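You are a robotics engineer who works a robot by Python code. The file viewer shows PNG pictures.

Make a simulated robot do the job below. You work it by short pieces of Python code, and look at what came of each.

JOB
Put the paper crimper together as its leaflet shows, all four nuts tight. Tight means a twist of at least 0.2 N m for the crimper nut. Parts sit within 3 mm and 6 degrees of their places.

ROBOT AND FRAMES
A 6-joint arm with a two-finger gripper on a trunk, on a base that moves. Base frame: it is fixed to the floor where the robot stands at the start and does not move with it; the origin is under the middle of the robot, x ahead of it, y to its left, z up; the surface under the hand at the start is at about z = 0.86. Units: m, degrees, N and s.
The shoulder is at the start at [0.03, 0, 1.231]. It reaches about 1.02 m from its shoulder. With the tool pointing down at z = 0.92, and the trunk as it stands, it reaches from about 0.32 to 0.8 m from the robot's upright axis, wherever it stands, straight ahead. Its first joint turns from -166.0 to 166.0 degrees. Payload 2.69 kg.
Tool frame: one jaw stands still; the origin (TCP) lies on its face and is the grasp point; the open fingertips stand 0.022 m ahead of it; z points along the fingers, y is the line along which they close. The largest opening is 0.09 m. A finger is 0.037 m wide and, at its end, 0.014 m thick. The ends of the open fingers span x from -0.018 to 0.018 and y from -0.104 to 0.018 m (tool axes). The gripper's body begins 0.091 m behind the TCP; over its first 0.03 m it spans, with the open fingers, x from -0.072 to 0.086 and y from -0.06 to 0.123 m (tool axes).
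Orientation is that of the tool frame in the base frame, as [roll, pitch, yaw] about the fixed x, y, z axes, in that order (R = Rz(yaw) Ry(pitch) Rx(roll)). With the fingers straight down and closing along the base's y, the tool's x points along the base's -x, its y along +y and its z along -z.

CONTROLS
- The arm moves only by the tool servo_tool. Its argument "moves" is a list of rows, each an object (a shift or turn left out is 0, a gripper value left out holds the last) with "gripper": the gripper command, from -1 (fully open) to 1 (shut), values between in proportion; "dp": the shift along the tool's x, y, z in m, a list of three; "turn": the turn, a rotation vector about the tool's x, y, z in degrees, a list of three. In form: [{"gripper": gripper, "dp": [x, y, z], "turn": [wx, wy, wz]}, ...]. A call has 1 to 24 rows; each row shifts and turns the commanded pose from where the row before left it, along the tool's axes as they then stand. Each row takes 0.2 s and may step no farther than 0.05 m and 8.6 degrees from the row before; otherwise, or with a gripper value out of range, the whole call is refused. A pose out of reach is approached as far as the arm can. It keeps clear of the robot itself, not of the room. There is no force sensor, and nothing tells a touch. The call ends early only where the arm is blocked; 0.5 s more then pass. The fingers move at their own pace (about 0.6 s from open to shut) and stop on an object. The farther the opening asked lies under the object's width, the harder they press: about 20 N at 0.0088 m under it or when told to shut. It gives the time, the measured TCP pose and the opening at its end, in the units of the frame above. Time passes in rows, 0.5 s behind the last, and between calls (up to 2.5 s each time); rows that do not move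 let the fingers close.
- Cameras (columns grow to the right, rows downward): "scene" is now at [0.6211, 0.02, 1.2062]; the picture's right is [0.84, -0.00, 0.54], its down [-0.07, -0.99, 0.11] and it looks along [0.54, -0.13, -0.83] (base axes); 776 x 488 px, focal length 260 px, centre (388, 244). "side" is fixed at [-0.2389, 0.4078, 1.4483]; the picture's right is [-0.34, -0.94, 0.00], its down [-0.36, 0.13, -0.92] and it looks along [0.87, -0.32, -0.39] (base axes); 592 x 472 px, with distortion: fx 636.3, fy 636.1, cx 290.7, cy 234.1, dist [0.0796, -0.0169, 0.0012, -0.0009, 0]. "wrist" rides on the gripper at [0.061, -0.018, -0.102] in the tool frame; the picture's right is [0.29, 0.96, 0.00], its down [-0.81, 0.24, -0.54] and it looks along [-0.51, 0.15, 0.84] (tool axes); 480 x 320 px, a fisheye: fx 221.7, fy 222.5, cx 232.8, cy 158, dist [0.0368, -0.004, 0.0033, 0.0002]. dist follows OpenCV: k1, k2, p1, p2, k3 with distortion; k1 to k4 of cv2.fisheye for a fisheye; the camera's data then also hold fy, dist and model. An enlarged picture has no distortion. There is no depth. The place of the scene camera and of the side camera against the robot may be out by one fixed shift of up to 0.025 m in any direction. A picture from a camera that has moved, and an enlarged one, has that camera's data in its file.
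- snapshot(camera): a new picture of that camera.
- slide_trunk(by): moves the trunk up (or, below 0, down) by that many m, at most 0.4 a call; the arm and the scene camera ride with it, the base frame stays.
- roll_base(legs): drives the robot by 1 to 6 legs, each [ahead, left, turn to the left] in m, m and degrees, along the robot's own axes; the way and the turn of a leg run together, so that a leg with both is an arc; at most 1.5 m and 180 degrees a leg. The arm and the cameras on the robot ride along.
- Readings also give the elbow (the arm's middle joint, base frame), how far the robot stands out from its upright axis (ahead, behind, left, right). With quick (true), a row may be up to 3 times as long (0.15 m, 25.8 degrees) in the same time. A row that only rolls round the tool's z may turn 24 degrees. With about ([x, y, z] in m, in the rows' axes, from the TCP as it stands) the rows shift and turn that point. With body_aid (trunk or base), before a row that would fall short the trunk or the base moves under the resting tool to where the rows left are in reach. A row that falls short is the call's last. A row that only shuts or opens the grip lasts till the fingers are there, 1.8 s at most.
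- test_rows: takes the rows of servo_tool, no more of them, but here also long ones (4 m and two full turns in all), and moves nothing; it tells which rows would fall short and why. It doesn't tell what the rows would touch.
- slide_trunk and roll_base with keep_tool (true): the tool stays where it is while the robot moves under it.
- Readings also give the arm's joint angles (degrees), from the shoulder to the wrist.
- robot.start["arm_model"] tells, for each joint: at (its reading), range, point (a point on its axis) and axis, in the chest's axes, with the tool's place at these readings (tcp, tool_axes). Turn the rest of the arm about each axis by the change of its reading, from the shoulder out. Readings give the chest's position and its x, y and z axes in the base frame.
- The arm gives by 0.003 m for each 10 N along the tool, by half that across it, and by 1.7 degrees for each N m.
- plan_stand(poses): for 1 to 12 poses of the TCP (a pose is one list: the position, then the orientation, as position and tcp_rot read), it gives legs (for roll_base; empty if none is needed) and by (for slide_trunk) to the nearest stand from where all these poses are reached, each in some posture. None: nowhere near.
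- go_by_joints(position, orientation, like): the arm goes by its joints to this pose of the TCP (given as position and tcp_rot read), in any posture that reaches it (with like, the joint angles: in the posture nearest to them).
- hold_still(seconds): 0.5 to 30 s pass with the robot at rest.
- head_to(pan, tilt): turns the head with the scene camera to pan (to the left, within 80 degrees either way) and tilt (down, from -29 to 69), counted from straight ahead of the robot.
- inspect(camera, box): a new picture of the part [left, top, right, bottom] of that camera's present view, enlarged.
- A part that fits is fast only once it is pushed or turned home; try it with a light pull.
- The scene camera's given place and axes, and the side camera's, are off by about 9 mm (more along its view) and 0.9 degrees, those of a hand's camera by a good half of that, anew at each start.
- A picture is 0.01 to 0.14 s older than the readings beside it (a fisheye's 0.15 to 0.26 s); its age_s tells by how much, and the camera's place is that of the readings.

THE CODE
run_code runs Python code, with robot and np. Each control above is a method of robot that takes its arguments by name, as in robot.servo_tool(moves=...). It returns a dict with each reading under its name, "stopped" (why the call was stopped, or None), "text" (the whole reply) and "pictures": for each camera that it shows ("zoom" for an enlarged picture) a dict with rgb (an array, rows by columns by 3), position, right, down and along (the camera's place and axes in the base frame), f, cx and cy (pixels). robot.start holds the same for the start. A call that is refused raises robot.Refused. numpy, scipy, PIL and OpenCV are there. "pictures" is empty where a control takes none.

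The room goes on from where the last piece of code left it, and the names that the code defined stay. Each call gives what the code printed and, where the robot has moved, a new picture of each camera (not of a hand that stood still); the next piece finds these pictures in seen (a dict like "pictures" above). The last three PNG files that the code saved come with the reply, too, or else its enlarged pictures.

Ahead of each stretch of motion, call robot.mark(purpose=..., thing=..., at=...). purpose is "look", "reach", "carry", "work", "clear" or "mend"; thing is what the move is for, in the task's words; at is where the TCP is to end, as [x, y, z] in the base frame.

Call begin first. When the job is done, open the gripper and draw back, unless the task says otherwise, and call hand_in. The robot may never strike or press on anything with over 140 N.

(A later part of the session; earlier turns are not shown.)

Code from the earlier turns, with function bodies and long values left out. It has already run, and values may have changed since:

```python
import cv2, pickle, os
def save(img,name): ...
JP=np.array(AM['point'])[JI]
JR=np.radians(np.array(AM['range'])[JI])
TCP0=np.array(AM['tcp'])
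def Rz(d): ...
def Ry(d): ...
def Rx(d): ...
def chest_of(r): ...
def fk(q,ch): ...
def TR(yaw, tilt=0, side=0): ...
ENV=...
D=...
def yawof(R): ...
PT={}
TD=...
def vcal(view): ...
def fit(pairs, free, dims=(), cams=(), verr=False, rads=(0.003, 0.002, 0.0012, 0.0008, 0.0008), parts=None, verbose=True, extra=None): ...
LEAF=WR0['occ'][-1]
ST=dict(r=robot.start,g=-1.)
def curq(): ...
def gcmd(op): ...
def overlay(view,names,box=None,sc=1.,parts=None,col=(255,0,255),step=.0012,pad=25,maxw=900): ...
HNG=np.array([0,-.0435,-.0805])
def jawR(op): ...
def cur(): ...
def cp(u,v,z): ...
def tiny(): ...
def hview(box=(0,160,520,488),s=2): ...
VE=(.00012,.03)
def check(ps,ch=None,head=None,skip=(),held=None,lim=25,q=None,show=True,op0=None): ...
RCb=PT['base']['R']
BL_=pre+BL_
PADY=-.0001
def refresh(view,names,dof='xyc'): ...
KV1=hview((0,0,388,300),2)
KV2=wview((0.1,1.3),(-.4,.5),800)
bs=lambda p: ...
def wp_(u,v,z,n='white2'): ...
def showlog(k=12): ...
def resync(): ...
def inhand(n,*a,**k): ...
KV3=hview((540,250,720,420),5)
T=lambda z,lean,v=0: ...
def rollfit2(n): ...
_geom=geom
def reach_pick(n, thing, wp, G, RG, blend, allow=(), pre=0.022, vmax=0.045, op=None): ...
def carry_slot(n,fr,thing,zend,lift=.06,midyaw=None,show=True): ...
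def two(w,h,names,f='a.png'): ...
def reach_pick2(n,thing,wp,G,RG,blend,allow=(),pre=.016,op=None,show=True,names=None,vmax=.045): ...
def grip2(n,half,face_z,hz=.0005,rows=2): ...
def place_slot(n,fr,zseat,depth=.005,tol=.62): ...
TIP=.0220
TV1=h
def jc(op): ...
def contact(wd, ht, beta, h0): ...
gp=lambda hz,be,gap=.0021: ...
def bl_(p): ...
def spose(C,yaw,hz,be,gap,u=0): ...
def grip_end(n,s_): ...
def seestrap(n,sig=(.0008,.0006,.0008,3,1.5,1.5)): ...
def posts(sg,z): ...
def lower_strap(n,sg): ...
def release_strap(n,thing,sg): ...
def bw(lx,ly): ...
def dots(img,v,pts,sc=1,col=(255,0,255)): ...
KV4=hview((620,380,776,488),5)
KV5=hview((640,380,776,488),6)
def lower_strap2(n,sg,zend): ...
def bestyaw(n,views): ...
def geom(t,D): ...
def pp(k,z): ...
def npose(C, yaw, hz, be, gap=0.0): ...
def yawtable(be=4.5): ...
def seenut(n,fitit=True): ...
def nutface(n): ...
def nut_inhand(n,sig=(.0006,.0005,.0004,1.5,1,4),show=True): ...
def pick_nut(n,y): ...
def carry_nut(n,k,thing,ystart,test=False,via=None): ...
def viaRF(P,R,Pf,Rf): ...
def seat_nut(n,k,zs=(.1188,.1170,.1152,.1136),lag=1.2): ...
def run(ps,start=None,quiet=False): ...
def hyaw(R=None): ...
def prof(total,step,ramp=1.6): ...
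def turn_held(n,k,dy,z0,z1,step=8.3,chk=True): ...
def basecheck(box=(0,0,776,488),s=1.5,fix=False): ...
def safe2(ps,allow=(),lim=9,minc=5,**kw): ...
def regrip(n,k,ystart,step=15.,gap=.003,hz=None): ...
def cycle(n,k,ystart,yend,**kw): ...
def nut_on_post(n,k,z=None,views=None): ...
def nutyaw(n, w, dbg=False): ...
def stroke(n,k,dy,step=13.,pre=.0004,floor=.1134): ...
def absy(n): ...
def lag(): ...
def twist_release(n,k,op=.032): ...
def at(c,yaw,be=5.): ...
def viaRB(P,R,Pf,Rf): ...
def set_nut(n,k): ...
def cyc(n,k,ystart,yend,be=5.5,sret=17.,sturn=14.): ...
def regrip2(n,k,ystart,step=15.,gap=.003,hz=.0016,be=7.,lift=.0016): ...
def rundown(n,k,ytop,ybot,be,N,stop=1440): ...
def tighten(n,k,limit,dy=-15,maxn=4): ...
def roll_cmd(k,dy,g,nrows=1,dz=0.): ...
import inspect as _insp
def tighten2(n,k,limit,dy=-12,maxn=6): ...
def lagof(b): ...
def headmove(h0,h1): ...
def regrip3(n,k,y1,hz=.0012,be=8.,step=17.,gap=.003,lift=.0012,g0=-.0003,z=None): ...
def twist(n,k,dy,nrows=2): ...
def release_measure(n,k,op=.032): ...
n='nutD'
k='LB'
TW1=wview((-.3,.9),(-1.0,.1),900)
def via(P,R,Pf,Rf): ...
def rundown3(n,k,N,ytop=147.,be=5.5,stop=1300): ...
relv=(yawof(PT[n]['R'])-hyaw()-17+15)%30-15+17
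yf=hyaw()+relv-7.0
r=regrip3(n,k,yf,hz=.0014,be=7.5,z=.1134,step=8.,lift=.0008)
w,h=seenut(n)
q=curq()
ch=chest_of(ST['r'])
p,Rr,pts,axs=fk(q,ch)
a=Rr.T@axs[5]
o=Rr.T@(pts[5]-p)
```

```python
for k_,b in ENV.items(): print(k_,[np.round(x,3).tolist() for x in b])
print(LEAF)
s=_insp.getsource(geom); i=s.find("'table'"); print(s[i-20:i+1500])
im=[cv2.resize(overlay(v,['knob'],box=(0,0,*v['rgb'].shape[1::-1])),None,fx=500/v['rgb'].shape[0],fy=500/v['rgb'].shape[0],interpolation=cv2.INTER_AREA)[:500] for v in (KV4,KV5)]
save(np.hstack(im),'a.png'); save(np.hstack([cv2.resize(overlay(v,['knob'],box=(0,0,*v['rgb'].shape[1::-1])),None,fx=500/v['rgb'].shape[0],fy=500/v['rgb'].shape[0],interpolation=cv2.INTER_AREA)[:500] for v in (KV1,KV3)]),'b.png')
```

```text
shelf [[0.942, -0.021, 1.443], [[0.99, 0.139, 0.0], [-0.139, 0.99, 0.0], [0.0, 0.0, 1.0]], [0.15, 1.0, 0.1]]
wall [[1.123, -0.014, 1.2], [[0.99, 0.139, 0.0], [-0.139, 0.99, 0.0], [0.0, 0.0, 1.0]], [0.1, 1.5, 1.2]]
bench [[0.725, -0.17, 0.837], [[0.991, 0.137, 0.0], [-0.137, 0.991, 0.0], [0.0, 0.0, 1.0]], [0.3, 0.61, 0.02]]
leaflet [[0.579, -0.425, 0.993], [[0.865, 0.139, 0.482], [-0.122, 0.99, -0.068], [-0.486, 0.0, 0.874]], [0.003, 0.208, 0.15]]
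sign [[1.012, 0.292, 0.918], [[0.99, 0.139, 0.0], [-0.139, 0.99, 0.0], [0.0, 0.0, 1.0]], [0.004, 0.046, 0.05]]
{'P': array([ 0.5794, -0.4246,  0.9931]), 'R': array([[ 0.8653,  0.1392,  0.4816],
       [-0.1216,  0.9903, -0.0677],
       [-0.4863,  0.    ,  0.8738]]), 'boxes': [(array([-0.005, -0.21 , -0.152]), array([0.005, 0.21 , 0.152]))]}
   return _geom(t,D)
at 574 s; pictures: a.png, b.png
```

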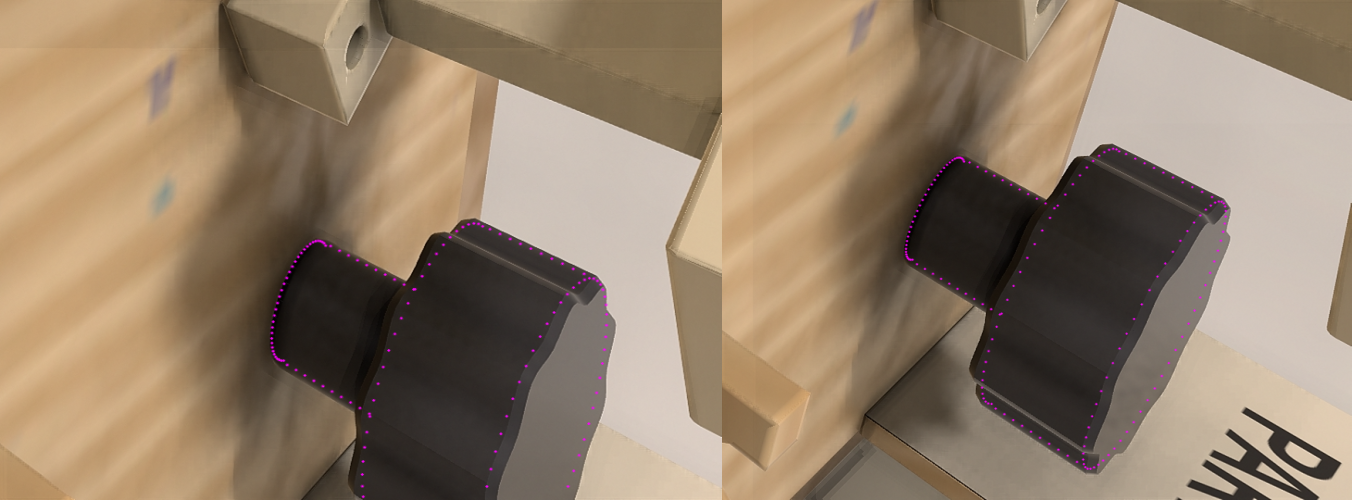

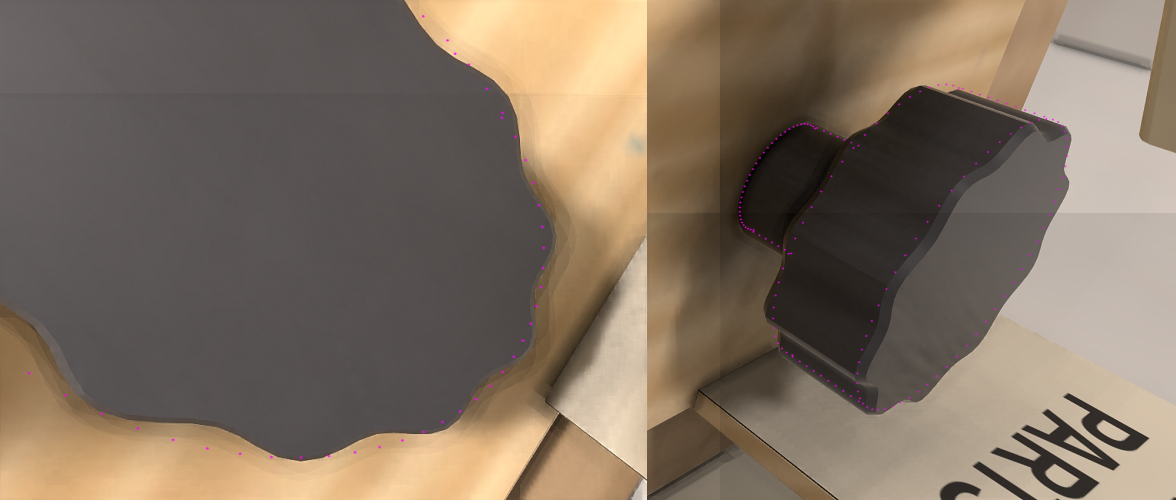

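```python
hv=vcal(hview((0,0,776,488),1)); P,R=cur(); CAMREL=(R.T@(hv['position']-P),R.T@np.c_[hv['right'],hv['down'],hv['along']])
def rayat(i,uv):
    b=BL_[i]; o=b['P']+b['R']@CAMREL[0]; d=b['R']@CAMREL[1]@np.array([(uv[0]-388)/260,(uv[1]-244)/260,1]); return o,d
def onz(i,uv,z): o,d=rayat(i,uv); return o+d*(z-o[2])/d[2]
for i,uv,nm in [(215,(320,90),'g1 tip'),(215,(501,147),'g1 at leaflet'),(215,(294,211),'plate corner'),(215,(484,231),'plate at leaflet'),(229,(382,323),'g1 tip'),(229,(562,265),'g2 tip'),(229,(284,343),'plate corner'),(229,(603,244),'plate corner2'),(229,(547,373),'g2 at leaflet')]:
    p=onz(i,uv,.862); print(nm,p.round(3),bs(p).round(0))
nL=np.array([.1392,.9903,0])
for i,tip,uvs in [(215,(320,90),[(545,0)]),(229,(382,323),[(440,480)]),(229,(562,265),[(776,415)])]:
    t=onz(i,tip,.862)
    for uv in uvs:
        o,d=rayat(i,uv); p=o+d*((t-o)@nL)/(d@nL); print('hyp',t.round(3),p.round(3),'slope',(p[2]-t[2])/np.linalg.norm((p-t)[:2]))
print(CAMREL[0]*1000,CAMREL[1].round(2)); tiny()
```

```text
g1 tip [ 0.724 -0.324  0.862] [-88. -70. -13.]
g1 at leaflet [ 0.549 -0.299  0.862] [-264.  -86.  -13.]
plate corner [ 0.746 -0.243  0.862] [-85.  14. -13.]
plate at leaflet [ 0.557 -0.215  0.862] [-275.   -2.  -13.]
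g1 tip [ 0.726 -0.311  0.862] [-89. -57. -13.]
g2 tip [ 0.689 -0.557  0.862] [ -70. -305.  -13.]
plate corner [ 0.749 -0.229  0.862] [-85.  28. -13.]
plate corner2 [ 0.689 -0.639  0.862] [ -51. -385.  -13.]
g2 at leaflet [ 0.513 -0.534  0.862] [-245. -323.  -13.]
hyp [ 0.724 -0.324  0.862] [ 0.69 -0.32  1.  ] slope 4.038263843069208
hyp [ 0.726 -0.311  0.862] [ 0.652 -0.301  0.955] slope 1.2453956701162041
hyp [ 0.689 -0.557  0.862] [ 0.628 -0.549  1.036] slope 2.8510333602125892
[-55.9034  70.7376 -43.2638] [[-0.91  0.14 -0.39]
 [ 0.02 -0.93 -0.37]
 [-0.42 -0.34  0.84]]
at 574 s; pictures: a.png
```

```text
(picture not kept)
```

```python
ax=np.array([.9903,-.1392,0])
for nm,tip in (('gus1',(.727,-.317,.862)),('gus2',(.692,-.56,.862))):
    tip=np.array(tip); top=tip-ax*.056+[0,0,.263]; e=(top-tip)/np.linalg.norm(top-tip); o=np.cross(nL,e); 
    ENV[nm]=((tip+top)/2-o*.02*np.sign(o@ax),np.c_[o,nL,e],np.array([.02,.009,np.linalg.norm(top-tip)/2]))
keepD=dict(D); print(PT['table']['P'],yawof(PT['table']['R']))
fit([(TV1,['table']),(TW1,['table']),(KV2,['table']),(KV4,['table']),(KV5,['table'])],{'table':'xyc'},dims=('tU','tV','tH','tT','tO','fU','fV','fZ'),verr=True,rads=(.002,.0012,.0008,.0006),verbose=2)
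print(VE,[ (v['err']*1000).round(1) for v in (TV1,TW1,KV2,KV4,KV5)])
save(overlay(TV1,['table']),'a.png'); save(overlay(TW1,['table']),'b.png'); save(overlay(KV2,['table']),'c.png')
```

```text
[0.8642 0.2598 0.8677] 26.15308521155705
table   [864.1 259.7 867.7] [ 0.    0.   26.11] n 539 mad 0.13 sd [0.12 0.12 3.49]
{'tU': 24.63, 'tV': 44.42, 'tH': 54.52, 'tT': 7.71, 'tO': -3.19, 'fU': 11.82, 'fV': 29.84, 'fZ': 11.78}
(0.00012, 0.03) [array([-0. , -0.1, -0.1,  0. ,  0.3, -0.3]), array([-0. ,  0.1,  0. ,  0.2, -0. , -0.1]), array([ 0. ,  0. ,  0. ,  0.1, -0. , -0.1]), array([ 0. , -0. , -0. , -0.3,  0.2, -0.2]), array([ 0. , -0. , -0. , -0.2,  0.1, -0.2])]
at 574 s; pictures: a.png, b.png, c.png
```

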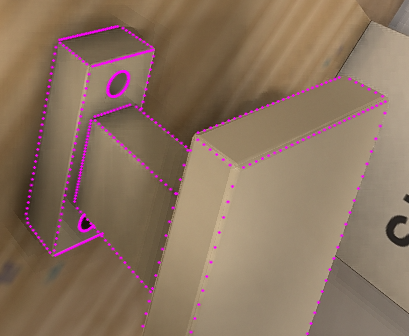

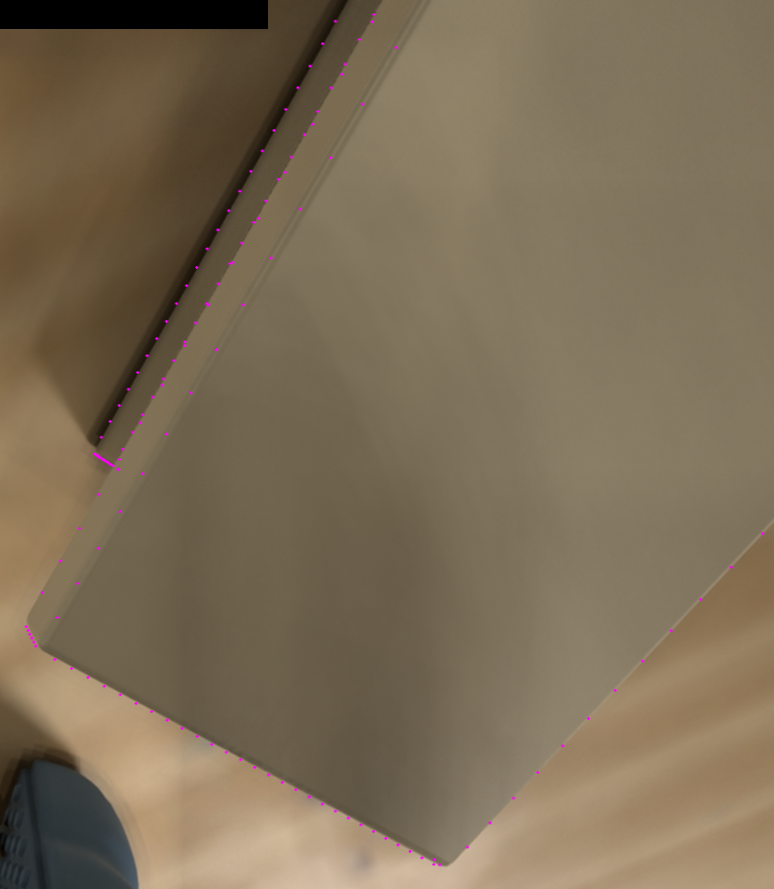

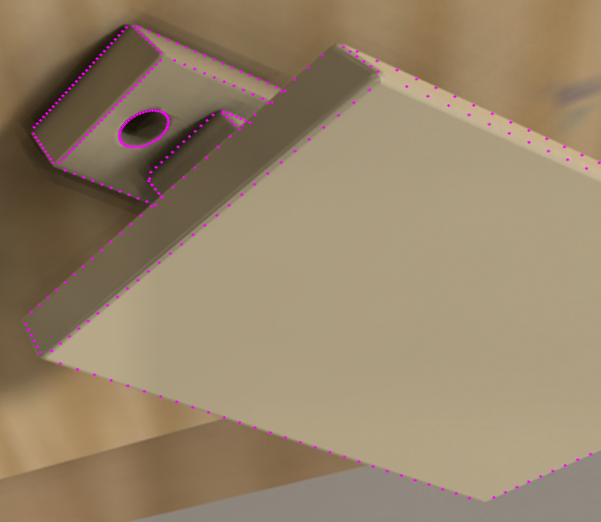

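```python
s=_insp.getsource(_geom); i=s.find("=='table'"); print(s[i-20:i+900])
i=s.find("=='base'"); print(s[i-20:i+900])
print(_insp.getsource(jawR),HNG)
def tgrip(be,s0,gap=0.,Pt=None,Rt=None):
    Pt=PT['table']['P'] if Pt is None else Pt; Rt=PT['table']['R'] if Rt is None else Rt
    R=Rt@TR(90)@Rx(-be); E=Pt+Rt@[D['tO']-D['tU']-gap,0,D['tH']]; return E-R@[0,PADY,TIP-s0],R
def tplace(al,h,du=0.):
    Rt=RCb@Ry(-al)@Rz(180); piv=cp(D['gU']+du,0,.009); return piv+Rt@[0,0,h-.009],Rt
for be,s0 in ((12,.007),(15,.007),(15,.0085),(18,.006)):
  for al,h in ((0,.0),(0,.007),(3,.007),(5,.007),(7,.007),(5,.004),(5,.012)):
    Pt,Rt=tplace(al,h); G,RG=tgrip(be,s0,0,Pt,Rt); qs=np.radians([22,40,70,0,70,80.])
    check([(G,RG,gcmd(.050))],q=qs,show=False,skip=('table',))
    print(be,s0,al,h,'ik %.4f'%ST['ikerr'],ST['Q'][-1].round(0),{str(a):b[0] for a,b in sorted(ST['worst'].items(),key=lambda x:x[1]) if b[0]<25})
```

```text
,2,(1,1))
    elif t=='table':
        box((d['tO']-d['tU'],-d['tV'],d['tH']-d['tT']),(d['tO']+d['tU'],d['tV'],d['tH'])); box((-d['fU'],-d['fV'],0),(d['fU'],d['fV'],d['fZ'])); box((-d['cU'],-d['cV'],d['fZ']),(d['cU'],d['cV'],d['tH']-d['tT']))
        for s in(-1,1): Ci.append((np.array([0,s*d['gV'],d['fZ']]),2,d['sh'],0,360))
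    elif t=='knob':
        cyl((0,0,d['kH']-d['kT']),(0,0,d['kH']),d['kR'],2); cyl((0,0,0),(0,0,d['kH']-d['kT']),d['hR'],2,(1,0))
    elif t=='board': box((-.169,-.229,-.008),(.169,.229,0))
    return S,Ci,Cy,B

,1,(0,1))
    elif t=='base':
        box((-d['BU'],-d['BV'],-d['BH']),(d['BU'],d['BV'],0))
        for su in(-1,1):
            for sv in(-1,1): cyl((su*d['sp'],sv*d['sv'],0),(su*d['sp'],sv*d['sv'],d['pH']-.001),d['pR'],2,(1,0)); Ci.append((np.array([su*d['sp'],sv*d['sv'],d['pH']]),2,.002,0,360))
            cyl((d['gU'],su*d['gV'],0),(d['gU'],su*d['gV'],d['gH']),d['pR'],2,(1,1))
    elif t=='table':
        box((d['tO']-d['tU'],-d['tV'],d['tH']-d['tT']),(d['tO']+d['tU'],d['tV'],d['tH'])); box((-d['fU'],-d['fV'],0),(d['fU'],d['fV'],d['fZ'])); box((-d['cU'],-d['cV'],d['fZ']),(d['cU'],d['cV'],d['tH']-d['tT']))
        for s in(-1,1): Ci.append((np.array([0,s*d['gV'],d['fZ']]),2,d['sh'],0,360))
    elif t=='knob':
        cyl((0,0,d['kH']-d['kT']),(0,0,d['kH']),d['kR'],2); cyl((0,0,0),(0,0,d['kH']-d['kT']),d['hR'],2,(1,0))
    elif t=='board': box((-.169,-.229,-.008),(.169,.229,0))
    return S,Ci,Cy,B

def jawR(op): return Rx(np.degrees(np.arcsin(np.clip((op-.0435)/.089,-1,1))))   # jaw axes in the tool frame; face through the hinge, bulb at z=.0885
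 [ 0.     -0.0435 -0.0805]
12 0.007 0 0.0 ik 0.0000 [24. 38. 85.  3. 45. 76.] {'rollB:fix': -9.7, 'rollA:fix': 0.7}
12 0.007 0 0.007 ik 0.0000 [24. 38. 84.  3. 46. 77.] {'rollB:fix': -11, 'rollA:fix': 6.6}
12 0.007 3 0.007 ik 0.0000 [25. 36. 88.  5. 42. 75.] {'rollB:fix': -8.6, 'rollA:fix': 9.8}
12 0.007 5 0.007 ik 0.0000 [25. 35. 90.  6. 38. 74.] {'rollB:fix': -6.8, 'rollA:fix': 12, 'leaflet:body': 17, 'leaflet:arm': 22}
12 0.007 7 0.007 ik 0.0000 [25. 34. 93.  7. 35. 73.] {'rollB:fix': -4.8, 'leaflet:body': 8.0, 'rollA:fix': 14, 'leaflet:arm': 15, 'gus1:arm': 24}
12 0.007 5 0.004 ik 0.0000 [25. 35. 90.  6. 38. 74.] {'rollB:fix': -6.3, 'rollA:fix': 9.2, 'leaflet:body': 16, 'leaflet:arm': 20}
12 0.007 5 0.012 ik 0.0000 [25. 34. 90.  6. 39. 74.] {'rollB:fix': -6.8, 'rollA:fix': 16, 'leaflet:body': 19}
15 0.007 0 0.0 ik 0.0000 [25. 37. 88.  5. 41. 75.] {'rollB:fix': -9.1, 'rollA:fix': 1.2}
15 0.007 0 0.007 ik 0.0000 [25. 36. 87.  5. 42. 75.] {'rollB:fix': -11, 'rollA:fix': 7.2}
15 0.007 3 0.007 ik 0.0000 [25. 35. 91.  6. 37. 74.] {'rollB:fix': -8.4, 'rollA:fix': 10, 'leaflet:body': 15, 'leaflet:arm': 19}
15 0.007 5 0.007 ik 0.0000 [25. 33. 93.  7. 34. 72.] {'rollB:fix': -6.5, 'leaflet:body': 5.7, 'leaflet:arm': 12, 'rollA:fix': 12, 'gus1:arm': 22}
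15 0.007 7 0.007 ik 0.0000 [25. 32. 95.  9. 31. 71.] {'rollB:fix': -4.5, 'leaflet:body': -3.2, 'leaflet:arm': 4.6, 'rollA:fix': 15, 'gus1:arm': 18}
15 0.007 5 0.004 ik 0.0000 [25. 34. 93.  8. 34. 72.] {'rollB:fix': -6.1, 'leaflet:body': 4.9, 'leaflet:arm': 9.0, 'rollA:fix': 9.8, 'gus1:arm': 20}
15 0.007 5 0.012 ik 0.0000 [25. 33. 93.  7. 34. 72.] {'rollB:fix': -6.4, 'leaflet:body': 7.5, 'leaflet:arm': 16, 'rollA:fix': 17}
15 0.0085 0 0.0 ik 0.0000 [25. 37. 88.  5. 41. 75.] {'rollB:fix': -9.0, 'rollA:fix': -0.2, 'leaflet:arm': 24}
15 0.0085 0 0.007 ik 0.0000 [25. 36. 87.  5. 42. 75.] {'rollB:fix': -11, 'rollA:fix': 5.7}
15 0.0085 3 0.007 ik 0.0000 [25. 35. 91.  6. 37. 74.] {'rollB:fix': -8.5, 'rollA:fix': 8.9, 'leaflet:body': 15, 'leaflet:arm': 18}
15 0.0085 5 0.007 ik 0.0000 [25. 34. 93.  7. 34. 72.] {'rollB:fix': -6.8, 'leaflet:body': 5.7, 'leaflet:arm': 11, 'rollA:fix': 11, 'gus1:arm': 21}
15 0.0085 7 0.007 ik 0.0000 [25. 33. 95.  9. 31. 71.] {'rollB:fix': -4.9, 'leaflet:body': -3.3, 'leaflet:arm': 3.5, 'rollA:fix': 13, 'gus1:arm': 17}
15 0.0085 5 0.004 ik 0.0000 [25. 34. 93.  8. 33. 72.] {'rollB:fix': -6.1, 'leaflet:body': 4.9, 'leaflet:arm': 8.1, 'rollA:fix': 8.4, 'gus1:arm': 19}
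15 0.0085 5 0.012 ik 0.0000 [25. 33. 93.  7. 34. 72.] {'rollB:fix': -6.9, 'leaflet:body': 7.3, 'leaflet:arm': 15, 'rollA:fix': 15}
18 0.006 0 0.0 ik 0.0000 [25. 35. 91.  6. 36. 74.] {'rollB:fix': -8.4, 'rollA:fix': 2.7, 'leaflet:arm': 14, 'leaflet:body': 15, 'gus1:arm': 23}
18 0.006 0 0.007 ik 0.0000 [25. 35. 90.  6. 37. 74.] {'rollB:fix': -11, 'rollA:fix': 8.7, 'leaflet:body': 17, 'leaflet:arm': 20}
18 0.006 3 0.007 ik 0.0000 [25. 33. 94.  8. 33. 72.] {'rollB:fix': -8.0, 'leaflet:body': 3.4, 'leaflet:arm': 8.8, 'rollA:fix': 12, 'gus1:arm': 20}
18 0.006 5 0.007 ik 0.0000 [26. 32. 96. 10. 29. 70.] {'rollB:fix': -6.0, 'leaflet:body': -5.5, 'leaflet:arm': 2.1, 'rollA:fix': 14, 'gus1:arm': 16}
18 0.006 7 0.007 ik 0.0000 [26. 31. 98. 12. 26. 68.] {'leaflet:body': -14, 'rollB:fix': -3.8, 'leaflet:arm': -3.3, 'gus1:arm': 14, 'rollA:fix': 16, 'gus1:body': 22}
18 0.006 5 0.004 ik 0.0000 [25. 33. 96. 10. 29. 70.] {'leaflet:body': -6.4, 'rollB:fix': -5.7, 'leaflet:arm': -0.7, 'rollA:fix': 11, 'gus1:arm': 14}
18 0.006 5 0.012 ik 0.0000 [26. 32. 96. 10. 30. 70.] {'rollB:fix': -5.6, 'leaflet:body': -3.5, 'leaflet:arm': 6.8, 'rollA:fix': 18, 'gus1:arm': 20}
at 574 s; pictures: none, as the robot has not moved
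```

```python
print(np.degrees(JR).round(0).tolist()); print(JP.round(3),TCP0); print(ST['r']['text'][:900])
def egrip(be,zc,sgn,gap=0.,Pt=None,Rt=None,du=0.,tilt=0.):
    # table held by the ends of its top; sgn=+1: fixed finger on the local +y end
    Pt=PT['table']['P'] if Pt is None else Pt; Rt=PT['table']['R'] if Rt is None else Rt
    R=Rt@TR(0 if sgn>0 else 180)@Ry(tilt)@Rx(-be); E=Pt+Rt@[D['tO']+du,sgn*(D['tV']+gap),D['tH']]; return E-R@[0,PADY,zc],R
ch0=chest_of(ST['r'])
def chat(dx,dy,dz=0.): return (ch0[0]+[dx,dy,dz],ch0[1])
def tryp(G,RG,ch,op,j7,skip=(),lim=25,head=None):
    az=np.degrees(np.arctan2(G[1]-ch[0][1],G[0]-ch[0][0])); qs=np.radians([-az,45,60,0,70,j7])
    check([(G,RG,gcmd(op))],ch=ch,q=qs,show=False,skip=skip,head=head)
    return 'ik %.4f %s %s'%(ST['ikerr'],ST['Q'][-1].round(0),{str(a):b[0] for a,b in sorted(ST['worst'].items(),key=lambda x:x[1]) if b[0]<lim})
Ps,Rs_=tplace(0,0)
for sgn,j7p,j7s in ((-1,165,-10),(1,0,-165),(1,0,165)):
    for dx,dy in ((0,0),(.01,.08),(.015,.12),(-.03,-.22),(-.04,-.30)):
        ch=chat(dx,dy); print(sgn,dx,dy,'pick ',tryp(*egrip(13,.008,sgn),ch,.09,j7p,skip=('table',)))
        print('          place',tryp(*egrip(13,.008,sgn,0,Ps,Rs_),ch,.09,j7s,skip=('table',)))
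```

```text
[[-164.0, 164.0], [-84.0, 118.0], [2.0, 147.0], [-164.0, 164.0], [-115.0, 115.0], [-172.0, 172.0]]
[[ 0.027  0.    -0.172]
 [ 0.026  0.     0.001]
 [ 0.223 -0.029  0.356]
 [ 0.341 -0.047  0.316]
 [ 0.543 -0.077  0.164]
 [ 0.543 -0.077  0.094]] [ 0.544  -0.0768 -0.0743]
t: 574.4
position: [0.8643, -0.1962, 1.0127]
tcp_rot: [172.4, 0.0, -126.5]
opening: 0.0315
joint angles: [17.0, 55.4, 0.0, 40.5, 2.5, 91.1, -70.6]
elbow: [0.5243, -0.1055, 1.2519]
joints allow a turn about the tool's z of: [240.0, -100.0]
trunk travel left (down, up): [-0.12, 0.42]
robot x, y, heading: [0.1533, -0.0024, 0.2]
stands out: [0.788, 0.27, 0.27, 0.289]
chest position: [0.1583, -0.0016, 1.0517]
chest axes: [[1.0, -0.0001, -0.0038], [0.0001, 1.0, 0.001], [0.0038, -0.001, 1.0]]
head pan, tilt: [-25.1, 22.1]
-1 0 0 pick  ik 0.0438 [-22.  56.  54. -14.  70. 172.] {}
          place ik 0.0000 [ 25.  43.  77.  14.  63. -19.] {'frB:mov': 3.5, 'frA:fix': 7.1, 'base:mov': 12, 'nutC:pod': 13, 'rollB:mov': 13, 'rollB:fix': 14, 'base:fix': 16, 'rollA:mov': 16, 'rollA:fix': 16, 'strap2:fix': 17, 'strap1:mov': 18, 'nutC:fix': 18, 'white2:mov': 19, 'base:pod': 20, 'nutA:mov': 21, 'white1:fix': 21, 'black2:mov': 21, 'black1:fix': 23, 'brass1:mov': 23}
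-1 0.01 0.08 pick  ik 0.0223 [-16.  49.  66. -14.  63. 172.] {}
          place ik 0.0000 [ 31.  47.  69.  13.  68. -24.] {'frB:mov': 3.5, 'frA:fix': 7.1, 'base:mov': 12, 'nutC:pod': 13, 'rollB:mov': 13, 'rollB:fix': 14, 'base:fix': 16, 'rollA:mov': 16, 'rollA:fix': 16, 'strap2:fix': 17, 'strap1:mov': 18, 'nutC:fix': 18, 'white2:mov': 19, 'base:pod': 20, 'nutA:mov': 21, 'white1:fix': 21, 'black2:mov': 21, 'black1:fix': 23, 'brass1:mov': 23}
-1 0.015 0.12 pick  ik 0.0092 [-13.  47.  71. -15.  60. 172.] {}
          place ik 0.0000 [ 34.  50.  64.  13.  72. -26.] {'frB:mov': 3.5, 'frA:fix': 7.1, 'base:mov': 12, 'nutC:pod': 13, 'rollB:mov': 13, 'rollB:fix': 14, 'base:fix': 16, 'rollA:mov': 16, 'rollA:fix': 16, 'strap2:fix': 17, 'strap1:mov': 18, 'nutC:fix': 18, 'white2:mov': 19, 'base:pod': 20, 'nutA:mov': 21, 'white1:fix': 21, 'black2:mov': 21, 'black1:fix': 23, 'brass1:mov': 23}
-1 -0.03 -0.22 pick  ik 0.1141 [-35.  70.  26. -12.  86. 172.] {}
          place ik 0.0000 [ 5. 39. 85. 16. 56. -1.] {'frB:mov': 3.5, 'frA:fix': 7.1, 'base:mov': 12, 'nutC:pod': 13, 'rollB:mov': 13, 'rollB:fix': 14, 'base:fix': 16, 'rollA:mov': 16, 'rollA:fix': 16, 'strap2:fix': 17, 'strap1:mov': 18, 'nutC:fix': 18, 'white2:mov': 19, 'base:pod': 20, 'nutA:mov': 21, 'white1:fix': 21, 'black2:mov': 21, 'black1:fix': 23, 'brass1:mov': 23}
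-1 -0.04 -0.3 pick  ik 0.1674 [-39.  71.  26. -11.  86. 172.] {}
          place ik 0.0000 [-2. 40. 83. 15. 55.  7.] {'frB:mov': 3.5, 'frA:fix': 7.1, 'base:mov': 12, 'nutC:pod': 13, 'rollB:mov': 13, 'rollB:fix': 14, 'base:fix': 16, 'rollA:mov': 16, 'rollA:fix': 16, 'strap2:fix': 17, 'strap1:mov': 18, 'nutC:fix': 18, 'white2:mov': 19, 'base:pod': 20, 'nutA:mov': 21, 'white1:fix': 21, 'black2:mov': 21, 'black1:fix': 23, 'brass1:mov': 23}
1 0 0 pick  ik 0.0000 [-20.  56.  53.  13.  73. -10.] {}
          place ik 0.0528 [  23.   42.   79.  -15.   58. -172.] {'gus1:pod': 1.8, 'frA:mov': 3.0, 'frB:fix': 7.8, 'base:mov': 12, 'rollB:fix': 13, 'rollB:mov': 14, 'rollA:fix': 15, 'base:fix': 16, 'rollA:mov': 16, 'strap1:fix': 17, 'strap2:mov': 18, 'nutA:fix': 18, 'white2:fix': 20, 'nutC:mov': 21, 'white1:mov': 21, 'nutA:pod': 22, 'black2:fix': 22, 'black1:mov': 23, 'brass2:mov': 24}
1 0.01 0.08 pick  ik 0.0000 [-14.  50.  65.  14.  69. -17.] {}
          place ik 0.0926 [  30.   46.   71.  -14.   60. -172.] {'gus1:pod': 1.8, 'frA:mov': 3.0, 'frB:fix': 7.8, 'base:mov': 12, 'rollB:fix': 13, 'rollB:mov': 14, 'rollA:fix': 15, 'base:fix': 16, 'rollA:mov': 16, 'strap1:fix': 17, 'strap2:mov': 18, 'nutA:fix': 18, 'white2:fix': 20, 'nutC:mov': 21, 'white1:mov': 21, 'nutA:pod': 22, 'black2:fix': 22, 'black1:mov': 23, 'brass2:mov': 24}
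1 0.015 0.12 pick  ik 0.0000 [-11.  48.  69.  14.  67. -21.] {}
          place ik 0.1124 [  33.   49.   66.  -14.   61. -172.] {'gus1:pod': 1.8, 'frA:mov': 3.0, 'frB:fix': 7.8, 'base:mov': 12, 'rollB:fix': 13, 'rollB:mov': 14, 'rollA:fix': 15, 'base:fix': 16, 'rollA:mov': 16, 'strap1:fix': 17, 'strap2:mov': 18, 'nutA:fix': 18, 'white2:fix': 20, 'nutC:mov': 21, 'white1:mov': 21, 'nutA:pod': 22, 'black2:fix': 22, 'black1:mov': 23, 'brass2:mov': 24}
1 -0.03 -0.22 pick  ik 0.0751 [-33.  70.  26.  12.  82.   6.] {}
          place ik 0.0000 [   3.   39.   84.  -15.   60. -162.] {'gus1:pod': 1.8, 'frA:mov': 3.0, 'frB:fix': 7.8, 'base:mov': 12, 'rollB:fix': 13, 'rollB:mov': 14, 'rollA:fix': 15, 'base:fix': 16, 'rollA:mov': 16, 'strap1:fix': 17, 'strap2:mov': 18, 'nutA:fix': 18, 'white2:fix': 20, 'nutC:mov': 21, 'white1:mov': 21, 'nutA:pod': 22, 'black2:fix': 22, 'black1:mov': 23, 'brass2:mov': 24}
1 -0.04 -0.3 pick  ik 0.1286 [-37.  71.  26.  11.  81.  10.] {}
          place ik 0.0000 [  -4.   41.   81.  -14.   63. -156.] {'gus1:pod': 1.8, 'frA:mov': 3.0, 'frB:fix': 7.8, 'base:mov': 12, 'rollB:fix': 13, 'rollB:mov': 14, 'rollA:fix': 15, 'base:fix': 16, 'rollA:mov': 16, 'strap1:fix': 17, 'strap2:mov': 18, 'nutA:fix': 18, 'white2:fix': 20, 'nutC:mov': 21, 'white1:mov': 21, 'nutA:pod': 22, 'black2:fix': 22, 'black1:mov': 23, 'brass2:mov': 24}
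1 0 0 pick  ik 0.0000 [-20.  56.  53.  13.  73. -10.] {}
          place ik 0.0310 [ 23.  42.  79. -15.  58. 172.] {'gus1:pod': 1.8, 'frA:mov': 3.0, 'frB:fix': 7.8, 'base:mov': 12, 'rollB:fix': 13, 'rollB:mov': 14, 'rollA:fix': 15, 'base:fix': 16, 'rollA:mov': 16, 'strap1:fix': 17, 'strap2:mov': 18, 'nutA:fix': 18, 'white2:fix': 20, 'nutC:mov': 21, 'white1:mov': 21, 'nutA:pod': 22, 'black2:fix': 22, 'black1:mov': 23, 'brass2:mov': 24}
1 0.01 0.08 pick  ik 0.0000 [-14.  50.  65.  14.  69. -17.] {}
          place ik 0.0000 [ 30.  46.  71. -14.  60. 170.] {'gus1:pod': 1.8, 'frA:mov': 3.0, 'frB:fix': 7.8, 'base:mov': 12, 'rollB:fix': 13, 'rollB:mov': 14, 'rollA:fix': 15, 'base:fix': 16, 'rollA:mov': 16, 'strap1:fix': 17, 'strap2:mov': 18, 'nutA:fix': 18, 'white2:fix': 20, 'nutC:mov': 21, 'white1:mov': 21, 'nutA:pod': 22, 'black2:fix': 22, 'black1:mov': 23, 'brass2:mov': 24}
1 0.015 0.12 pick  ik 0.0000 [-11.  48.  69.  14.  67. -21.] {}
          place ik 0.0000 [ 33.  49.  66. -14.  61. 167.] {'gus1:pod': 1.8, 'frA:mov': 3.0, 'frB:fix': 7.8, 'base:mov': 12, 'rollB:fix': 13, 'rollB:mov': 14, 'rollA:fix': 15, 'base:fix': 16, 'rollA:mov': 16, 'strap1:fix': 17, 'strap2:mov': 18, 'nutA:fix': 18, 'white2:fix': 20, 'nutC:mov': 21, 'white1:mov': 21, 'nutA:pod': 22, 'black2:fix': 22, 'black1:mov': 23, 'brass2:mov': 24}
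1 -0.03 -0.22 pick  ik 0.0751 [-33.  70.  26.  12.  82.   6.] {}
          place ik 0.1355 [  3.  39.  84. -15.  60. 172.] {'gus1:pod': 1.8, 'frA:mov': 3.0, 'frB:fix': 7.8, 'base:mov': 12, 'rollB:fix': 13, 'rollB:mov': 14, 'rollA:fix': 15, 'base:fix': 16, 'rollA:mov': 16, 'strap1:fix': 17, 'strap2:mov': 18, 'nutA:fix': 18, 'white2:fix': 20, 'nutC:mov': 21, 'white1:mov': 21, 'nutA:pod': 22, 'black2:fix': 22, 'black1:mov': 23, 'brass2:mov': 24}
1 -0.04 -0.3 pick  ik 0.1286 [-37.  71.  26.  11.  81.  10.] {}
          place ik 0.1691 [ -4.  41.  81. -14.  63. 172.] {'gus1:pod': 1.8, 'frA:mov': 3.0, 'frB:fix': 7.8, 'base:mov': 12, 'rollB:fix': 13, 'rollB:mov': 14, 'rollA:fix': 15, 'base:fix': 16, 'rollA:mov': 16, 'strap1:fix': 17, 'strap2:mov': 18, 'nutA:fix': 18, 'white2:fix': 20, 'nutC:mov': 21, 'white1:mov': 21, 'nutA:pod': 22, 'black2:fix': 22, 'black1:mov': 23, 'brass2:mov': 24}
at 574 s; pictures: none, as the robot has not moved
```

```python
def kgrip(psi,tau,Pk=None,Rk=np.eye(3),hc=.024,zc=.006,rr=.0288,up=False,be=0.):
    Pk=PT['knob']['P'] if Pk is None else Pk
    R=Rk@Rz(psi)@TR(0)@Ry(-tau)@(Rz(180) if up else np.eye(3)); E=Pk+Rk@[0,0,hc]+R[:,1]*rr; R=R@Rx(-be); return E-R@[0,PADY,zc],R
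Pk_s,Rk_s=cp(0,-.0995,.0344),RCb@Rx(90)
ENV['bench2']=(ENV['bench'][0]+[0,0,.003],ENV['bench'][1],ENV['bench'][2])
print('--- insertion')
for up in (False,True):
  for tau in ((45,52) if not up else (60,70)):
    for dx,dy,dz in ((0,0,0),(-.03,-.2,0),(-.04,-.3,0),(-.055,-.4,0)):
        for rho in (0,10):
            print(up,tau,(dx,dy,dz),rho,tryp(*kgrip(-90+rho,tau,Pk_s,Rk_s,up=up),chat(dx,dy,dz),.06,80 if not up else -100,skip=('knob','table'),lim=22))
print('--- pick')
for up,taus in ((False,(45,52)),(True,(60,70))):
  for tau in taus:
    for dx,dy,dz in ((0,0,0),(-.03,-.2,-.05),(-.04,-.3,-.05)):
        for psi in ((30,) if not up else (0,55)):
            print(up,tau,(dx,dy,dz),psi,tryp(*kgrip(psi,tau,up=up),chat(dx,dy,dz),.07,0 if not up else (150 if psi<20 else -150),skip=('knob','table'),lim=22))
```

```text
. 59. 56. 37. 79. 63.] {'leaflet:arm': 5.4, 'frB:fix': 13, 'white2:fix': 17, 'brass1:fix': 18, 'base:fix': 19, 'frB:mov': 19}
False 52 (-0.03, -0.2, 0) 10 ik 0.0000 [29. 54. 67. 42. 69. 51.] {'leaflet:arm': 4.6, 'frB:fix': 13, 'white2:fix': 16, 'brass1:fix': 18, 'base:fix': 19, 'frB:mov': 19}
False 52 (-0.04, -0.3, 0) 0 ik 0.0000 [21. 54. 67. 40. 71. 64.] {'frB:fix': 13, 'white2:fix': 17, 'brass1:fix': 18, 'leaflet:arm': 19, 'base:fix': 19, 'frB:mov': 19}
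False 52 (-0.04, -0.3, 0) 10 ik 0.0000 [21. 49. 77. 46. 61. 52.] {'leaflet:arm': 11, 'frB:fix': 13, 'white2:fix': 16, 'brass1:fix': 18, 'base:fix': 19, 'frB:mov': 19}
False 52 (-0.055, -0.4, 0) 0 ik 0.0000 [13. 52. 71. 43. 64. 68.] {'frB:fix': 13, 'white2:fix': 17, 'brass1:fix': 18, 'base:fix': 19, 'frB:mov': 19}
False 52 (-0.055, -0.4, 0) 10 ik 0.0000 [13. 47. 81. 49. 54. 56.] {'frB:fix': 13, 'leaflet:arm': 14, 'white2:fix': 16, 'brass1:fix': 18, 'gus2:arm': 19, 'base:fix': 19, 'frB:mov': 19}
True 60 (0, 0, 0) 0 ik 0.0000 [  42.   65.   42.   26.   89. -123.] {'leaflet:arm': -12, 'frB:fix': 13, 'leaflet:pod': 15, 'white2:fix': 16, 'frB:mov': 18, 'brass1:fix': 18, 'base:fix': 19}
True 60 (0, 0, 0) 10 ik 0.0000 [  44.   58.   57.   32.   76. -134.] {'leaflet:arm': -21, 'leaflet:pod': 6.6, 'frB:fix': 13, 'gus2:arm': 15, 'white2:fix': 17, 'brass1:fix': 17, 'frB:mov': 18, 'base:fix': 19}
True 60 (-0.03, -0.2, 0) 0 ik 0.0000 [  28.   48.   75.   31.   68. -120.] {'leaflet:arm': 11, 'frB:fix': 13, 'leaflet:pod': 15, 'white2:fix': 16, 'frB:mov': 18, 'brass1:fix': 18, 'base:fix': 19}
True 60 (-0.03, -0.2, 0) 10 ik 0.0000 [  28.   44.   85.   38.   57. -131.] {'leaflet:arm': -12, 'leaflet:pod': 6.6, 'frB:fix': 13, 'gus2:arm': 15, 'white2:fix': 17, 'brass1:fix': 17, 'frB:mov': 18, 'base:fix': 19}
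True 60 (-0.04, -0.3, 0) 0 ik 0.0000 [  19.   44.   83.   35.   61. -115.] {'frB:fix': 13, 'leaflet:pod': 15, 'leaflet:arm': 15, 'white2:fix': 16, 'frB:mov': 18, 'brass1:fix': 18, 'base:fix': 19}
True 60 (-0.04, -0.3, 0) 10 ik 0.0000 [  19.   40.   92.   42.   50. -128.] {'leaflet:arm': -9.1, 'leaflet:pod': 6.6, 'frB:fix': 13, 'gus2:arm': 15, 'white2:fix': 17, 'brass1:fix': 17, 'frB:mov': 18, 'base:fix': 19}
True 60 (-0.055, -0.4, 0) 0 ik 0.0000 [  10.   43.   86.   37.   56. -109.] {'frB:fix': 13, 'leaflet:pod': 15, 'leaflet:arm': 16, 'white2:fix': 16, 'frB:mov': 18, 'brass1:fix': 18, 'base:fix': 19}
True 60 (-0.055, -0.4, 0) 10 ik 0.0000 [  10.   39.   94.   45.   44. -122.] {'leaflet:arm': -8.4, 'leaflet:pod': 6.6, 'frB:fix': 13, 'gus2:arm': 16, 'white2:fix': 17, 'brass1:fix': 17, 'frB:mov': 18, 'base:fix': 19}
True 70 (0, 0, 0) 0 ik 0.0000 [  40.   59.   50.   18.   80. -121.] {'leaflet:arm': 9.1, 'leaflet:pod': 11, 'gus1:pod': 14, 'frB:fix': 14, 'frB:mov': 17, 'white2:fix': 17, 'brass1:fix': 18, 'base:fix': 20}
True 70 (0, 0, 0) 10 ik 0.0000 [  41.   53.   64.   24.   66. -130.] {'leaflet:arm': -5.4, 'leaflet:pod': 0.8, 'gus1:pod': 12, 'frB:fix': 14, 'frB:mov': 17, 'brass1:fix': 17, 'white2:fix': 18, 'base:fix': 19, 'white2:mov': 21}
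True 70 (-0.03, -0.2, 0) 0 ik 0.0000 [  24.   46.   77.   22.   63. -112.] {'leaflet:pod': 11, 'gus1:pod': 14, 'frB:fix': 14, 'frB:mov': 17, 'white2:fix': 17, 'brass1:fix': 18, 'base:fix': 20}
True 70 (-0.03, -0.2, 0) 10 ik 0.0000 [  25.   41.   87.   29.   50. -122.] {'leaflet:pod': 0.8, 'leaflet:arm': 2.8, 'gus1:pod': 12, 'frB:fix': 14, 'frB:mov': 17, 'brass1:fix': 17, 'white2:fix': 18, 'base:fix': 19, 'white2:mov': 21}
True 70 (-0.04, -0.3, 0) 0 ik 0.0000 [  16.   42.   84.   24.   57. -106.] {'leaflet:pod': 11, 'gus1:pod': 14, 'frB:fix': 14, 'frB:mov': 17, 'white2:fix': 17, 'brass1:fix': 18, 'base:fix': 20}
True 70 (-0.04, -0.3, 0) 10 ik 0.0000 [  16.   38.   93.   30.   44. -116.] {'leaflet:pod': 0.8, 'leaflet:arm': 4.0, 'gus1:pod': 12, 'frB:fix': 14, 'frB:mov': 17, 'brass1:fix': 17, 'white2:fix': 18, 'base:fix': 19, 'white2:mov': 21}
True 70 (-0.055, -0.4, 0) 0 ik 0.0000 [  6.  42.  85.  25.  54. -98.] {'leaflet:pod': 11, 'gus1:pod': 14, 'frB:fix': 14, 'frB:mov': 17, 'white2:fix': 17, 'brass1:fix': 18, 'base:fix': 20}
True 70 (-0.055, -0.4, 0) 10 ik 0.0000 [   6.   38.   94.   30.   40. -106.] {'leaflet:pod': 0.8, 'leaflet:arm': 4.1, 'gus1:pod': 12, 'frB:fix': 14, 'frB:mov': 17, 'brass1:fix': 17, 'white2:fix': 18, 'base:fix': 19, 'white2:mov': 21}
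--- pick
False 45 (0, 0, 0) 30 ik 0.0000 [-19.  49.  83.  66.   9. -74.] {'board:fix': 2.2, 'bench2:fix': 9.7, 'board:mov': 11, 'bench2:mov': 19}
False 45 (-0.03, -0.2, -0.05) 30 ik 0.0000 [-32.  65.  43.  -4.  27.   5.] {'board:fix': 2.2, 'bench2:fix': 9.7, 'board:mov': 11, 'bench2:mov': 19}
False 45 (-0.04, -0.3, -0.05) 30 ik 0.0366 [-38.  73.  27.  -8.  36.  12.] {'board:fix': 2.2, 'bench2:fix': 9.7, 'board:mov': 11, 'bench2:mov': 19}
False 52 (0, 0, 0) 30 ik 0.0000 [ -18.   49.   87.  130.   12. -138.] {'board:fix': 2.2, 'bench2:fix': 9.7, 'board:mov': 10, 'bench2:mov': 18, 'board:cam': 18}
False 52 (-0.03, -0.2, -0.05) 30 ik 0.0000 [-32.  62.  53.  -8.  14.  10.] {'board:fix': 2.2, 'bench2:fix': 9.7, 'board:mov': 10, 'bench2:mov': 18, 'board:cam': 18}
False 52 (-0.04, -0.3, -0.05) 30 ik 0.0214 [-38.  83.   8. -10.  38.  12.] {'board:fix': 2.2, 'bench2:fix': 9.7, 'board:mov': 10, 'bench2:mov': 18, 'board:cam': 18}
True 60 (0, 0, 0) 0 ik 0.0000 [ -23.   51.   90. -132.   27.  -33.] {'board:fix': 2.5, 'board:pod': 8.6, 'board:mov': 9.0, 'bench2:fix': 10, 'cradle01:pod': 10, 'bench2:pod': 16, 'bench2:mov': 17}
True 60 (0, 0, 0) 55 ik 0.6886 [  -6.   59.   74.   94.   41. -172.] {'cradle11:pod': -12, 'sign:fix': 0.4, 'board:fix': 2.5, 'board:pod': 8.6, 'board:mov': 9.0, 'bench2:fix': 10, 'bench2:pod': 16, 'bench2:mov': 17, 'wall:pod': 18}
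True 60 (-0.03, -0.2, -0.05) 0 ik 0.5343 [-37.  63.  54. -76.  32. 172.] {'board:fix': 2.5, 'board:pod': 8.6, 'board:mov': 9.0, 'bench2:fix': 10, 'cradle01:pod': 10, 'bench2:pod': 16, 'bench2:mov': 17}
True 60 (-0.03, -0.2, -0.05) 55 ik 0.4748 [ -21.   68.   43.   68.   31. -172.] {'cradle11:pod': -12, 'sign:fix': 0.4, 'board:fix': 2.5, 'board:pod': 8.6, 'board:mov': 9.0, 'bench2:fix': 10, 'bench2:pod': 16, 'bench2:mov': 17, 'wall:pod': 18}
True 60 (-0.04, -0.3, -0.05) 0 ik 0.3698 [-41.  85.  12. -50.  44. 172.] {'board:fix': 2.5, 'board:pod': 8.6, 'board:mov': 9.0, 'bench2:fix': 10, 'cradle01:pod': 10, 'bench2:pod': 16, 'bench2:mov': 17}
True 60 (-0.04, -0.3, -0.05) 55 ik 0.2886 [ -28.   79.   24.   44.   28. -172.] {'cradle11:pod': -12, 'sign:fix': 0.4, 'board:fix': 2.5, 'board:pod': 8.6, 'board:mov': 9.0, 'bench2:fix': 10, 'bench2:pod': 16, 'bench2:mov': 17, 'wall:pod': 18}
True 70 (0, 0, 0) 0 ik 0.0000 [-24.  53.  93.  36. -40. 160.] {'board:pod': -12, 'bench2:pod': -4.9, 'board:fix': 3.4, 'cradle01:pod': 4.7, 'board:mov': 7.7, 'bench2:fix': 11, 'bench2:mov': 15}
True 70 (0, 0, 0) 55 ik 0.0000 [ -5.  61.  75. 105.  48.  46.] {'cradle11:pod': -22, 'board:pod': -12, 'bench2:pod': -4.9, 'sign:fix': 0.9, 'board:fix': 3.4, 'board:mov': 7.7, 'bench2:fix': 11, 'cradle01:body': 13, 'bench2:mov': 15, 'cradle11:body': 20, 'wall:pod': 21}
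True 70 (-0.03, -0.2, -0.05) 0 ik 0.0000 [ -37.   64.   59. -102.   36.  -61.] {'board:pod': -12, 'bench2:pod': -4.9, 'board:fix': 3.4, 'cradle01:pod': 4.7, 'board:mov': 7.7, 'bench2:fix': 11, 'bench2:mov': 15}
True 70 (-0.03, -0.2, -0.05) 55 ik 0.0000 [-21.  68.  51.  97.  32.  68.] {'cradle11:pod': -22, 'board:pod': -12, 'bench2:pod': -4.9, 'sign:fix': 0.9, 'board:fix': 3.4, 'board:mov': 7.7, 'bench2:fix': 11, 'cradle01:body': 13, 'bench2:mov': 15, 'cradle11:body': 20, 'wall:pod': 21}
True 70 (-0.04, -0.3, -0.05) 0 ik 0.4580 [-43.  87.  11. -69.  42. 172.] {'board:pod': -12, 'bench2:pod': -4.9, 'board:fix': 3.4, 'cradle01:pod': 4.7, 'board:mov': 7.7, 'bench2:fix': 11, 'bench2:mov': 15}
True 70 (-0.04, -0.3, -0.05) 55 ik 0.4018 [ -27.   86.   12.   64.   29. -172.] {'cradle11:pod': -22, 'board:pod': -12, 'bench2:pod': -4.9, 'sign:fix': 0.9, 'board:fix': 3.4, 'board:mov': 7.7, 'bench2:fix': 11, 'cradle01:body': 13, 'bench2:mov': 15, 'cradle11:body': 20, 'wall:pod': 21}
at 574 s; pictures: none, as the robot has not moved
```

```python
def envmin(G,RG,ch,op,qs,skip=('knob','table'),head=None):
    check([(G,RG,gcmd(op))],ch=ch,q=np.radians(qs),show=False,skip=skip,head=head)
    e=min(((b[0],str(a)) for a,b in ST['worst'].items() if a.startswith(('leaflet','gus','wall','shelf','sign','nut')))); return ST['ikerr'],e,ST['Q'][-1]
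for tau in (52,56):
  for dy in (0,-.12,-.18,-.24,-.3):
    out=[]
    for dz in (-.1,0,.08,.16):
        best=None
        for rho in (-15,-10,-5,0,5):
            er,e,q=envmin(*kgrip(-90+rho,tau,Pk_s,Rk_s),chat(.139*dy,dy,dz),.06,[35,55,60,35,75,65])
            if er<1e-3 and q[2]>22 and (best is None or e[0]>best[0][0]): best=(e,rho,int(q[2]))
        out.append('%.2f:%s'%(dz,best))
    print(tau,dy,' | '.join(out))
print('pick')
for tau in (52,56):
  for dy in (0,-.12,-.18,-.24,-.3):
    for dz in (-.11,0):
        ch=chat(.139*dy,dy,dz); az=np.degrees(np.arctan2(.263-ch[0][1],.954-ch[0][0]))
        er,e,q=envmin(*kgrip(az,tau),ch,.07,[-az,60,50,0,20,0]); print(tau,dy,dz,round(az),'%.3f'%er,e,q.round(0))
```

```text
52 0 -0.10:None | 0.00:None | 0.08:None | 0.16:None
52 -0.12 -0.10:((-36, 'leaflet:arm'), 5, 42) | 0.00:((-5.4, 'leaflet:arm'), 5, 49) | 0.08:((9.7, 'leaflet:arm'), 5, 49) | 0.16:((20, 'leaflet:arm'), 5, 46)
52 -0.18 -0.10:((-20, 'leaflet:arm'), 5, 54) | 0.00:((4.9, 'leaflet:arm'), 5, 59) | 0.08:((21, 'leaflet:arm'), 0, 53) | 0.16:((31, 'leaflet:arm'), 5, 57)
52 -0.24 -0.10:((-13, 'leaflet:arm'), 5, 61) | 0.00:((12, 'leaflet:arm'), 0, 61) | 0.08:((29, 'leaflet:arm'), 0, 61) | 0.16:((37, 'leaflet:arm'), 5, 64)
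52 -0.3 -0.10:((-8.6, 'leaflet:arm'), 5, 67) | 0.00:((18, 'leaflet:arm'), 0, 66) | 0.08:((31, 'leaflet:arm'), 5, 71) | 0.16:((37, 'wall:pod'), 5, 69)
56 0 -0.10:None | 0.00:None | 0.08:None | 0.16:None
56 -0.12 -0.10:((-25, 'leaflet:arm'), 5, 44) | 0.00:((4.1, 'leaflet:arm'), 5, 51) | 0.08:((19, 'leaflet:arm'), 5, 52) | 0.16:((30, 'leaflet:arm'), 5, 49)
56 -0.18 -0.10:((-12, 'leaflet:arm'), 5, 55) | 0.00:((13, 'leaflet:arm'), 5, 60) | 0.08:((29, 'leaflet:arm'), 5, 61) | 0.16:((37, 'wall:pod'), 5, 59)
56 -0.24 -0.10:((-5.7, 'leaflet:arm'), 5, 62) | 0.00:((21, 'leaflet:arm'), 0, 61) | 0.08:((34, 'leaflet:arm'), 5, 68) | 0.16:((37, 'wall:pod'), 5, 66)
56 -0.3 -0.10:((-1.7, 'leaflet:arm'), 5, 67) | 0.00:((25, 'leaflet:arm'), 0, 66) | 0.08:((37, 'leaflet:arm'), 5, 72) | 0.16:((37, 'wall:pod'), 5, 70)
pick
52 0 -0.11 18 0.000 (33, 'sign:mov') [-22.  40.  85. -43.   4.  45.]
52 0 0 18 0.000 (33, 'sign:mov') [-22.  50.  87.  18.  -9. -16.]
52 -0.12 -0.11 25 0.000 (27, 'sign:mov') [-29.  49.  68. -14.  11.  16.]
52 -0.12 0 25 0.000 (27, 'sign:mov') [-29.  57.  70. -78.   3.  80.]
52 -0.18 -0.11 28 0.000 (25, 'sign:mov') [-32.  55.  56.  -9.  17.  11.]
52 -0.18 0 28 0.000 (25, 'sign:mov') [-32.  63.  59. -21.   7.  23.]
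52 -0.24 -0.11 31 0.000 (22, 'sign:mov') [-35.  64.  38.  -6.  26.   7.]
52 -0.24 0 31 0.000 (22, 'sign:mov') [-35.  71.  42.  -9.  16.  11.]
52 -0.3 -0.11 34 0.022 (20, 'sign:mov') [-37.  74.  19.  -4.  35.   5.]
52 -0.3 0 34 0.016 (20, 'sign:mov') [-37.  82.  19.  -5.  27.   6.]
56 0 -0.11 18 0.000 (33, 'sign:mov') [-22.  40.  88.  38.  -5. -36.]
56 0 0 18 0.000 (33, 'sign:mov') [-22.  50.  89.  11. -15.  -9.]
56 -0.12 -0.11 25 0.000 (28, 'sign:mov') [-29.  48.  72. -36.   5.  37.]
56 -0.12 0 25 0.000 (28, 'sign:mov') [-29.  57.  73.  25.  -7. -23.]
56 -0.18 -0.11 28 0.000 (25, 'sign:mov') [-32.  54.  60. -16.  10.  18.]
56 -0.18 0 28 0.000 (25, 'sign:mov') [-32.  62.  62. -94.   3.  96.]
56 -0.24 -0.11 31 0.000 (23, 'sign:mov') [-35.  62.  45.  -9.  18.  10.]
56 -0.24 0 31 0.000 (23, 'sign:mov') [-35.  69.  47. -19.   8.  21.]
56 -0.3 -0.11 34 0.010 (21, 'sign:mov') [-37.  75.  19.  -5.  30.   6.]
56 -0.3 0 34 0.028 (21, 'sign:mov') [-37.  86.  12.  -6.  26.   7.]
at 574 s; pictures: none, as the robot has not moved
```

```python
sp=robot.start['pictures']
w0=sp['wrist']; print({k_:np.round(v,2) for k_,v in w0.items() if k_ in('position','right','down','along')})
save(cv2.resize(w0['rgb'],None,fx=2.5,fy=2.5,interpolation=cv2.INTER_CUBIC),'a.png'); save(sp['scene']['rgb'],'b.png'); save(cv2.resize(sp['side']['rgb'],None,fx=1.5,fy=1.5,interpolation=cv2.INTER_CUBIC),'c.png')
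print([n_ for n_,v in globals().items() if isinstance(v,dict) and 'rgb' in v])
```

```text
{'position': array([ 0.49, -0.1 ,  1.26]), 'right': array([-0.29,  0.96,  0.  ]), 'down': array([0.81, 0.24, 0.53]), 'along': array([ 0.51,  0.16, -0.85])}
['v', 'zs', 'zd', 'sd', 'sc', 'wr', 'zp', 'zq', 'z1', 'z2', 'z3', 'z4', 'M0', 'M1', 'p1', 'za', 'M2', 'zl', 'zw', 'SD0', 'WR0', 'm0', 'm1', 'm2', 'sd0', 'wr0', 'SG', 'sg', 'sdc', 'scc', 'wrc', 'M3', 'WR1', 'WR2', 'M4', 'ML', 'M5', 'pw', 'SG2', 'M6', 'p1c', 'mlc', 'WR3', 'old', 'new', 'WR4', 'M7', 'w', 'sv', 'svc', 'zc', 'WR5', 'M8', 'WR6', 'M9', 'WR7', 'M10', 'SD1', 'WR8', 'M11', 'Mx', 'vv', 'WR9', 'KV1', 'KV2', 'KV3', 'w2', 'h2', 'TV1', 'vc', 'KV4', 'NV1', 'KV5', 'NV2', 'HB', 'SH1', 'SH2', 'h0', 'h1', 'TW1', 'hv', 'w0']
at 574 s; pictures: a.png, b.png, c.png
```

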